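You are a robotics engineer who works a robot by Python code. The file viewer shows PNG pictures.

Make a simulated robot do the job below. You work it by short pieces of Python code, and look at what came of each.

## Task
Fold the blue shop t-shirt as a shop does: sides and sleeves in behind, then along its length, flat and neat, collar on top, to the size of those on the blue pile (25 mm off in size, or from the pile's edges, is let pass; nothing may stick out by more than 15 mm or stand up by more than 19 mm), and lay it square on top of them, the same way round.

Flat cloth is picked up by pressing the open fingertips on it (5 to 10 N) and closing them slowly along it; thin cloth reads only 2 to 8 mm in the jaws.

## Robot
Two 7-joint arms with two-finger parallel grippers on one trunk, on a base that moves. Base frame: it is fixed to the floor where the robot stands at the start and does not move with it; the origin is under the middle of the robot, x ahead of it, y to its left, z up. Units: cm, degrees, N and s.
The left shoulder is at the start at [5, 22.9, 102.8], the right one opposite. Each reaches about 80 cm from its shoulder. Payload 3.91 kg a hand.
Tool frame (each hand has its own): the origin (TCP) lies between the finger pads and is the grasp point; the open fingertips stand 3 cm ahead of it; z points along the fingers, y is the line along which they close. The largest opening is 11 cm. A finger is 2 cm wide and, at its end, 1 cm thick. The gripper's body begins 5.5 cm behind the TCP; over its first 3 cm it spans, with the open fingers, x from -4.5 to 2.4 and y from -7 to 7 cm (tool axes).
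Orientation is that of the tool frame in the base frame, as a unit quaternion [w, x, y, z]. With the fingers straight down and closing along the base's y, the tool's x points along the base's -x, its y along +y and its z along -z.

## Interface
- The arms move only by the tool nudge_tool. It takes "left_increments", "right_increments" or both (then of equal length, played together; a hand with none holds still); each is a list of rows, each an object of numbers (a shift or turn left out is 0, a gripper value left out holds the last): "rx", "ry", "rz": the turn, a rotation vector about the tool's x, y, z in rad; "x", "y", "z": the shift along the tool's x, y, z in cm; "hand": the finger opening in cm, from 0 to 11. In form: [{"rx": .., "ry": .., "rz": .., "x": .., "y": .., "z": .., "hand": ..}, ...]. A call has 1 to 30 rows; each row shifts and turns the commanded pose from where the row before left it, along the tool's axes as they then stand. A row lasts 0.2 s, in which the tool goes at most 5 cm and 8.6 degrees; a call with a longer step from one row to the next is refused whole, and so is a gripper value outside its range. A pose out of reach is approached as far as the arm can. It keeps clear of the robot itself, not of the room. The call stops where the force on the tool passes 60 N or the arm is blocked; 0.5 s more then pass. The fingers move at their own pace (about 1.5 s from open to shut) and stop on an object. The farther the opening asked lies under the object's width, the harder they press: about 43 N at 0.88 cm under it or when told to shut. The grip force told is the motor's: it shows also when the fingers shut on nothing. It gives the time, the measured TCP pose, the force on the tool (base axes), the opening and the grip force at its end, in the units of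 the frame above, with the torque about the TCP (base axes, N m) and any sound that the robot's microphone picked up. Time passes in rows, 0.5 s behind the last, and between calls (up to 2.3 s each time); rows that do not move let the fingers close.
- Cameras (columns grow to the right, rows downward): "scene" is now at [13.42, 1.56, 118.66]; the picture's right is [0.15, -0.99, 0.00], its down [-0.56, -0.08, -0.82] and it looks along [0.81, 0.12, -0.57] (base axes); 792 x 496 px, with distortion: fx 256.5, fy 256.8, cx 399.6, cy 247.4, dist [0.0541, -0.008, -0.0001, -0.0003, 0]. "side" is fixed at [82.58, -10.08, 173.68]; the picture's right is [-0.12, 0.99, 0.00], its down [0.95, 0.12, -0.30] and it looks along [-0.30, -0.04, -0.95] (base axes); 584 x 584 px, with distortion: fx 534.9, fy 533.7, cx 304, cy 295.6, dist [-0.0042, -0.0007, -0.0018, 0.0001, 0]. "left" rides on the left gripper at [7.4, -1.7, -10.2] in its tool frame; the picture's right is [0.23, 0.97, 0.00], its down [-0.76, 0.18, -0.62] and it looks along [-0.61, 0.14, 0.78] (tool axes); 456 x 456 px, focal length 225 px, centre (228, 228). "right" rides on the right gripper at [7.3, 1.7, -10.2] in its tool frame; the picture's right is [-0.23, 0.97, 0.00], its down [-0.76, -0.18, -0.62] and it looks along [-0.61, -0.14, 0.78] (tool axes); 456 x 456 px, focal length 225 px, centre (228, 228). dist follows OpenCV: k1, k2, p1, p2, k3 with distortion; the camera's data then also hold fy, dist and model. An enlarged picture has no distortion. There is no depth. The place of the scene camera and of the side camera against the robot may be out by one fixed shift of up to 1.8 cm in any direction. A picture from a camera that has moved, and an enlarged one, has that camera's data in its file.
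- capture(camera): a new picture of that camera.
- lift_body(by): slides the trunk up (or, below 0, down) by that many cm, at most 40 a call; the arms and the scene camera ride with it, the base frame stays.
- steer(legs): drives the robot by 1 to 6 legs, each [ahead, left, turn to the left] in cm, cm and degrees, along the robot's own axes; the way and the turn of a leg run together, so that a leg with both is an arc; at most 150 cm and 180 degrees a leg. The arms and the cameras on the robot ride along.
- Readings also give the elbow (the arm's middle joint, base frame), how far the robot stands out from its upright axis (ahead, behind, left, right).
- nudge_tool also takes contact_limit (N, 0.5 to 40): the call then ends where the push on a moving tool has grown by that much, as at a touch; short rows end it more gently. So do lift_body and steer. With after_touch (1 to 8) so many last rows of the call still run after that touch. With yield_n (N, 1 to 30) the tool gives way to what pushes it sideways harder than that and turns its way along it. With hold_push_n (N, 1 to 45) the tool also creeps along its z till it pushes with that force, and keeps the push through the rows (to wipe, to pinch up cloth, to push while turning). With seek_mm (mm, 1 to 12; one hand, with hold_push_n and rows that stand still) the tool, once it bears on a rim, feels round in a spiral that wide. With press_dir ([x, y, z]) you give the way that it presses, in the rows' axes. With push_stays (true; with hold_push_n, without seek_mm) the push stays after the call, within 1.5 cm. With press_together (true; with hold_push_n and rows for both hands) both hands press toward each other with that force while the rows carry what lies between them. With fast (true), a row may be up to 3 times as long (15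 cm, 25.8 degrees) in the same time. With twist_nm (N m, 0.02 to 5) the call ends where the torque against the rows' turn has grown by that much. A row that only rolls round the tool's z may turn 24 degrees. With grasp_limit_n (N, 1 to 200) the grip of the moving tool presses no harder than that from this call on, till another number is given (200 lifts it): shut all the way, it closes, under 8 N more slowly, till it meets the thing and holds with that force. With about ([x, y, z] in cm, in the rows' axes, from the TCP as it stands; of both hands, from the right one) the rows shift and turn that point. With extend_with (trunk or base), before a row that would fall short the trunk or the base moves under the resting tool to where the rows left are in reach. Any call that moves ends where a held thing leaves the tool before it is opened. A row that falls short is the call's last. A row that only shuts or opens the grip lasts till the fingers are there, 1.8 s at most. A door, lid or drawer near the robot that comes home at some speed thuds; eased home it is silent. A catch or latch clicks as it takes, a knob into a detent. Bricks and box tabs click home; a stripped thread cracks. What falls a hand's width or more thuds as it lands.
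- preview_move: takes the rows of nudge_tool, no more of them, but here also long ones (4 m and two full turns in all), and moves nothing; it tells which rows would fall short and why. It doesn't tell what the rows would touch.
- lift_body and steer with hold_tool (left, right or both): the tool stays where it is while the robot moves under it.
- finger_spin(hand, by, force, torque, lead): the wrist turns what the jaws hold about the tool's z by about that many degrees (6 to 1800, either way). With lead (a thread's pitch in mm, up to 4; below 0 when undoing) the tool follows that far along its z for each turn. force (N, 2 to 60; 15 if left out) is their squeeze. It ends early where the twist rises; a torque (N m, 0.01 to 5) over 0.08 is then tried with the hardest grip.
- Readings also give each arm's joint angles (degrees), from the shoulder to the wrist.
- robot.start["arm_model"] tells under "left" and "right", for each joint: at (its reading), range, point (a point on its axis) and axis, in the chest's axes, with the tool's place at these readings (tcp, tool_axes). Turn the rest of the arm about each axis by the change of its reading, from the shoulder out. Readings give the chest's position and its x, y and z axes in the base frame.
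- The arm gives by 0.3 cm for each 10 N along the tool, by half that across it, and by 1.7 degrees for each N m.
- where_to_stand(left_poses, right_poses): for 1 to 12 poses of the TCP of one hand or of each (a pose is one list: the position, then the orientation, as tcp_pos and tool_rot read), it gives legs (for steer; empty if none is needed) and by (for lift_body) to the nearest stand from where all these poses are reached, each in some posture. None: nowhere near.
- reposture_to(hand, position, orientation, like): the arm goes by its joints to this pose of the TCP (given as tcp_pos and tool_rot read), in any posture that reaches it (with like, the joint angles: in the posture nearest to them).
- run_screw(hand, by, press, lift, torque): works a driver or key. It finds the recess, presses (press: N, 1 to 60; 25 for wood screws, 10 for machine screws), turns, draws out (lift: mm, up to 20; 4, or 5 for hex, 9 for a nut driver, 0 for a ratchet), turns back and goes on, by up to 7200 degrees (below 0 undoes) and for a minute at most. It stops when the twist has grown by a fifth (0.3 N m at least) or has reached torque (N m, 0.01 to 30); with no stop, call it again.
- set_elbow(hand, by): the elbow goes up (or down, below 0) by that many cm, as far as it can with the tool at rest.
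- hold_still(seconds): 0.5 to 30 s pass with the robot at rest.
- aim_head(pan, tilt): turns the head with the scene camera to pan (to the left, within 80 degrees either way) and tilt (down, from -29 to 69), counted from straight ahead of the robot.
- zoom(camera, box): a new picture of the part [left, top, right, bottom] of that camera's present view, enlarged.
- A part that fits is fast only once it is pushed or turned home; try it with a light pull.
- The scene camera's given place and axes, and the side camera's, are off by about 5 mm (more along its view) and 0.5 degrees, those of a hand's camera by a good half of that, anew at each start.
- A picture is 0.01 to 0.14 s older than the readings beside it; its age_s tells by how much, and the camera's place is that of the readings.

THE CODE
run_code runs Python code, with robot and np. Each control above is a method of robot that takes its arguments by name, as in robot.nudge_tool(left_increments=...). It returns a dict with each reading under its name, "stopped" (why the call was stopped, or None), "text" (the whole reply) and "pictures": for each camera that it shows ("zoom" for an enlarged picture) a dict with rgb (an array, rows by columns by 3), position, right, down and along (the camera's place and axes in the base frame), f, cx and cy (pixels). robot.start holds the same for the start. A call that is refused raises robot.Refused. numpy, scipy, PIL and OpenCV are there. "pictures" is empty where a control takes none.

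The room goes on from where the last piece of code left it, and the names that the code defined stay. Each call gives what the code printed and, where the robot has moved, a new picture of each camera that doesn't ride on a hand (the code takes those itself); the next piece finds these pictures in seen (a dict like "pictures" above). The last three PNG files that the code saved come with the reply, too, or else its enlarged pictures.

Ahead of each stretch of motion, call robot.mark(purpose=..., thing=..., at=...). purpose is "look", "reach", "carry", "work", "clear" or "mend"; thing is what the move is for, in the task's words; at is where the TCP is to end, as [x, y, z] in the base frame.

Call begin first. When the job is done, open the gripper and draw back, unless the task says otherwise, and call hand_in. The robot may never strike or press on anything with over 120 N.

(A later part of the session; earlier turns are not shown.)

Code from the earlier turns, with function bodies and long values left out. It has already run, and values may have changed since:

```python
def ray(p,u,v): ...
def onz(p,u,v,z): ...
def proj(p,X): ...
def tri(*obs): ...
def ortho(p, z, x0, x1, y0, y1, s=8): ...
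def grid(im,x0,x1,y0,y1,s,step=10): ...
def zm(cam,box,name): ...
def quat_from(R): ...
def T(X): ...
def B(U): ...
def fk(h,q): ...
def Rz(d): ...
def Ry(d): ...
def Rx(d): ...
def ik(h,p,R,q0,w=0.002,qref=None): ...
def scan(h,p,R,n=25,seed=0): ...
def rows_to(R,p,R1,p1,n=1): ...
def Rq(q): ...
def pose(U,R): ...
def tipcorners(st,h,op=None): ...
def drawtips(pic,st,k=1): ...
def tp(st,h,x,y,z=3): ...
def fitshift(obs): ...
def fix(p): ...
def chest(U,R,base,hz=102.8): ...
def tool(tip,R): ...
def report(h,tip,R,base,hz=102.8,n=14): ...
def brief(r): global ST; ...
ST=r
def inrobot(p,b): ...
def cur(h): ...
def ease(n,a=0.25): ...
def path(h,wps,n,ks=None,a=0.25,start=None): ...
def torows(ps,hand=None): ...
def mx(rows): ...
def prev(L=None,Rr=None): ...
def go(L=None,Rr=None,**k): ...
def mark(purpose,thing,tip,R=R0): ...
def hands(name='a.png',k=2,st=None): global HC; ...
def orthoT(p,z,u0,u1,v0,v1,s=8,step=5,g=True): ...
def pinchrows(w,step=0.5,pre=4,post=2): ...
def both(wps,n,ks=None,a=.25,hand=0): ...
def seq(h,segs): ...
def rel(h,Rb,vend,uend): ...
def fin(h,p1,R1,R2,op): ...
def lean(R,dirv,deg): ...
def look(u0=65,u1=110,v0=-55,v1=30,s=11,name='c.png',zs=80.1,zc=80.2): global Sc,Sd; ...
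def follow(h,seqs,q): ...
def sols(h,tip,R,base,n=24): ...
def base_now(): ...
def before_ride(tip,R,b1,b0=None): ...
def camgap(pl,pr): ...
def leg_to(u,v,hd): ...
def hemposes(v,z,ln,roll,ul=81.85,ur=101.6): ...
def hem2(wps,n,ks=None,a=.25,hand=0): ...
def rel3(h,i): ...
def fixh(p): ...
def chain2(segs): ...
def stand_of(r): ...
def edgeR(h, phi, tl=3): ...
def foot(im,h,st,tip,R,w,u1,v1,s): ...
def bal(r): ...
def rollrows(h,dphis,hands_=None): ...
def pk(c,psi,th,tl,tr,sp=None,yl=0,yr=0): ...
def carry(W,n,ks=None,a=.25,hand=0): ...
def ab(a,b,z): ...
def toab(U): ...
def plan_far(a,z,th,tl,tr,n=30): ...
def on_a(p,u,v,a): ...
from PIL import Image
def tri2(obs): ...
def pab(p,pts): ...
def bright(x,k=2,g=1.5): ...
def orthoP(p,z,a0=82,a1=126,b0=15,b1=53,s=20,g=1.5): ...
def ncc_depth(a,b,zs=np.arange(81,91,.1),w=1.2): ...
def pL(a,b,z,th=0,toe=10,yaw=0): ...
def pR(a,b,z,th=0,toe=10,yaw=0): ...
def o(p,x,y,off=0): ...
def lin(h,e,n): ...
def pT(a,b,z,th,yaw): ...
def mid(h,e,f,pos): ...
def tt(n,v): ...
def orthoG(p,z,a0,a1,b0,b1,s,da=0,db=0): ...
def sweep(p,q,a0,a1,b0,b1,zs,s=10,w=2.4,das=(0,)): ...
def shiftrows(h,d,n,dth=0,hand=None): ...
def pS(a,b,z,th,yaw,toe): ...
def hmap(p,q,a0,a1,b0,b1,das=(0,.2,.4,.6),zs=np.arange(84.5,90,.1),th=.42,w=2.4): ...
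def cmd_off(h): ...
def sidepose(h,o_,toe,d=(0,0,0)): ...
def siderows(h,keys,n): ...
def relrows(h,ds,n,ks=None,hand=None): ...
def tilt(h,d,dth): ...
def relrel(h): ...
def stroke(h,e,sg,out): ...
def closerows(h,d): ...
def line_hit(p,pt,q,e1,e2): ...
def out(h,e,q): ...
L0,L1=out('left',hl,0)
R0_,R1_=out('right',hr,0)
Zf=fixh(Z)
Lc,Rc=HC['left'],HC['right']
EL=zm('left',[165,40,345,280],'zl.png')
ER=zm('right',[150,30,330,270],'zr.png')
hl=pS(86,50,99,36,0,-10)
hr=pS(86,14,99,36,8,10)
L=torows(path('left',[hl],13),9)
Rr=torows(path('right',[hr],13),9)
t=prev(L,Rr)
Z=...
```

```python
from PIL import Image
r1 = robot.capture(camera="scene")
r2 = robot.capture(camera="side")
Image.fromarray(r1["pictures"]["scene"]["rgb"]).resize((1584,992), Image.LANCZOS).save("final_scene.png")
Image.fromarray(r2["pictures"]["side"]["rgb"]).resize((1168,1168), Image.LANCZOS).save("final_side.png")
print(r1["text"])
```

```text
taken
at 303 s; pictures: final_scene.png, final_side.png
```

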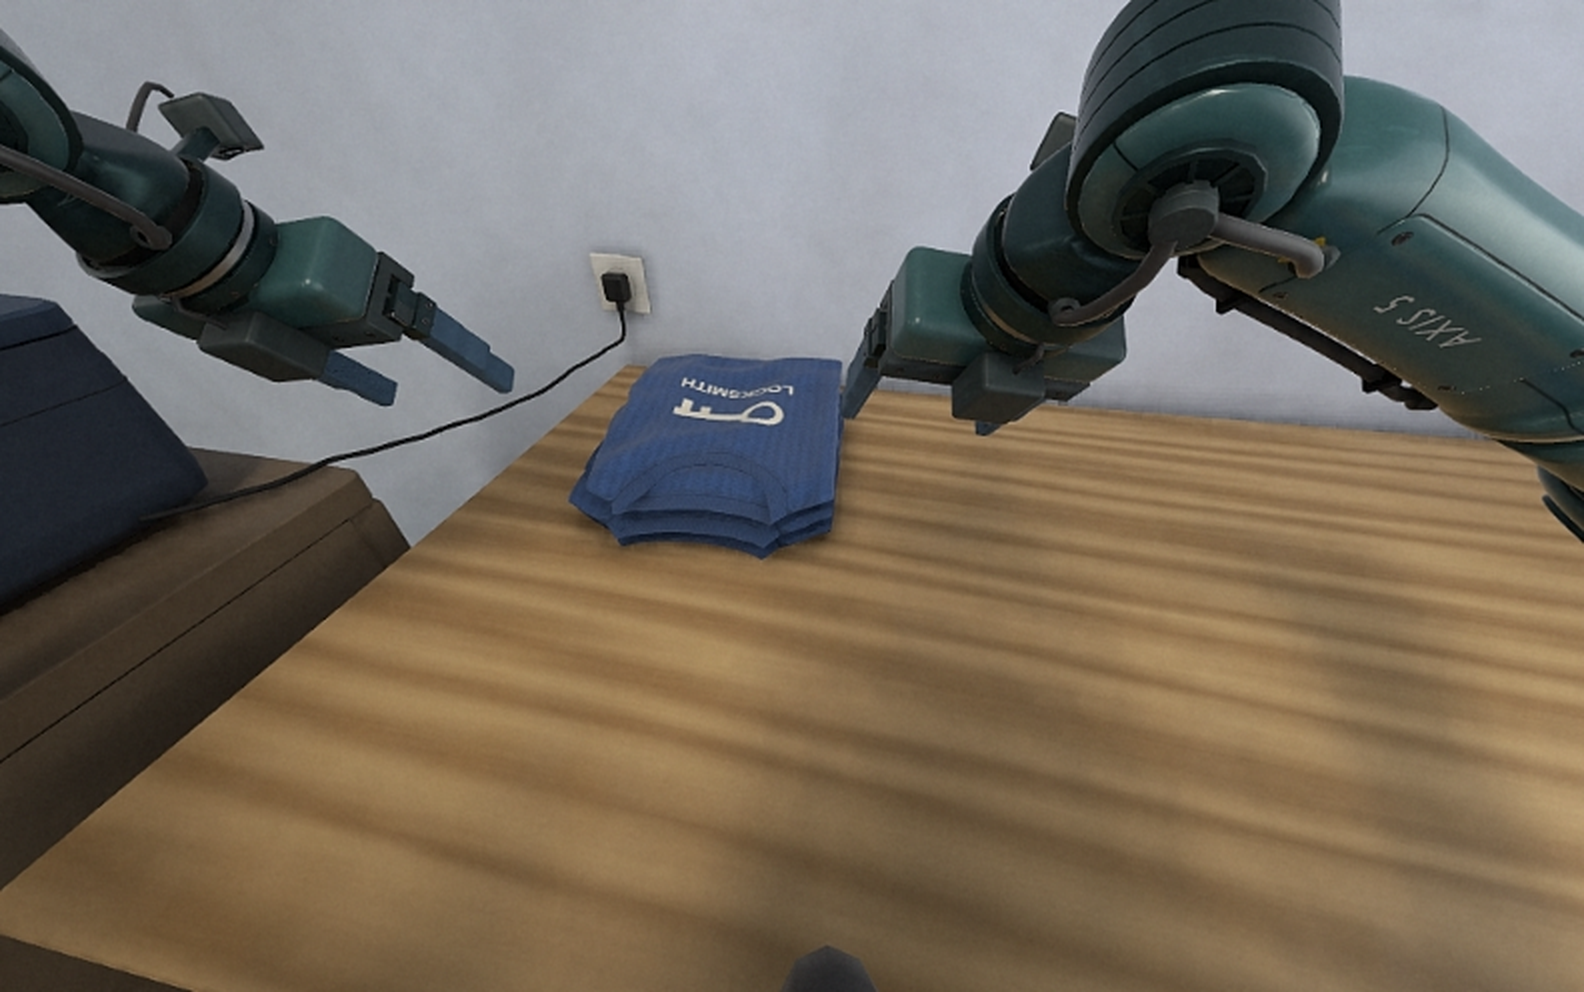

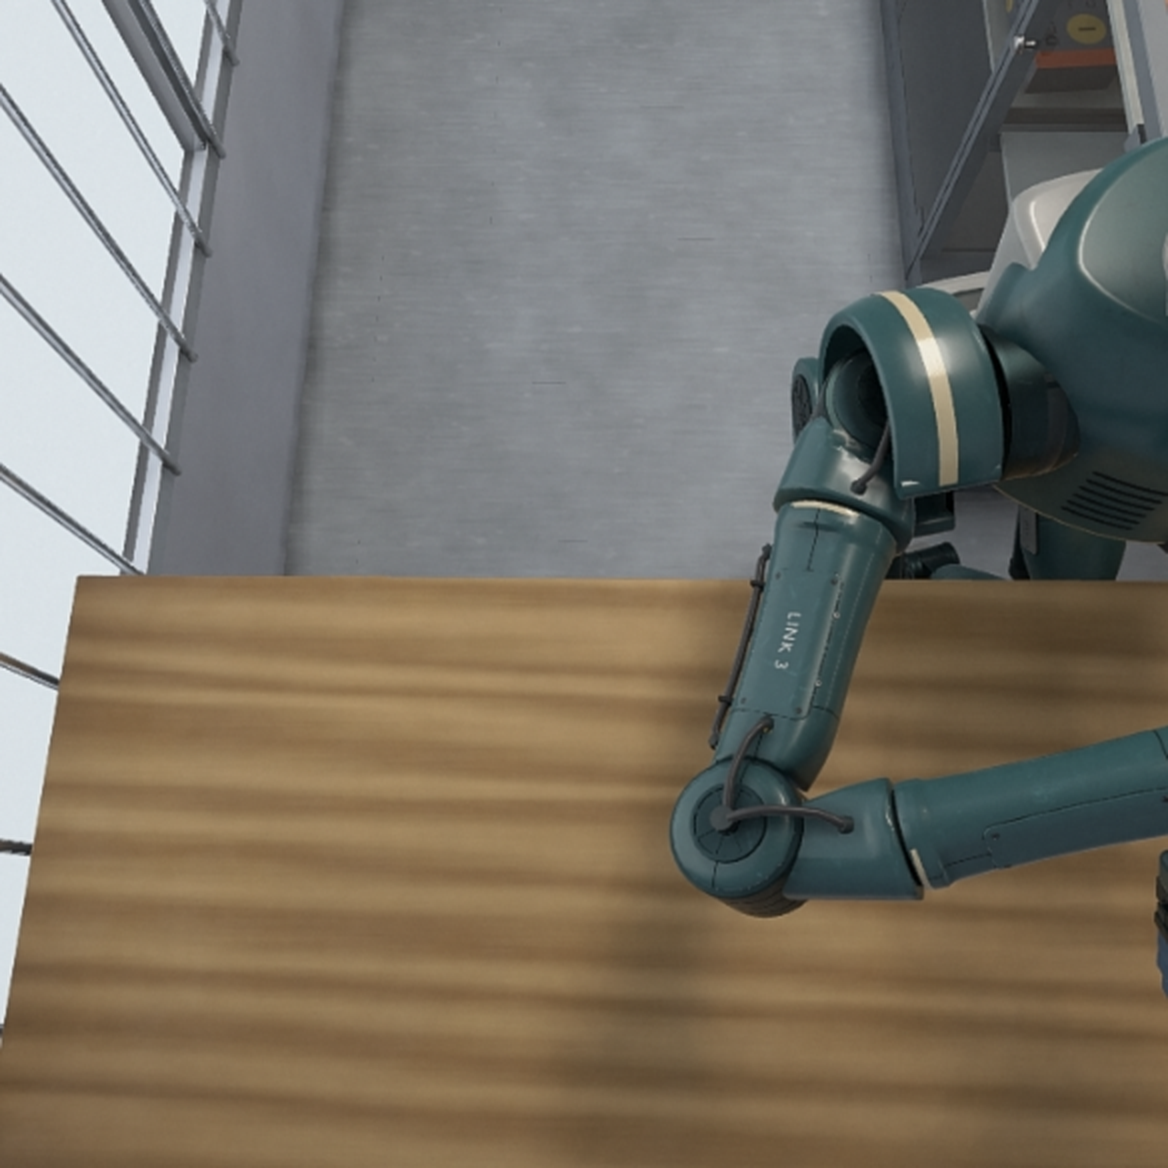

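Request:
hand_in()

```text
Handed in.
```

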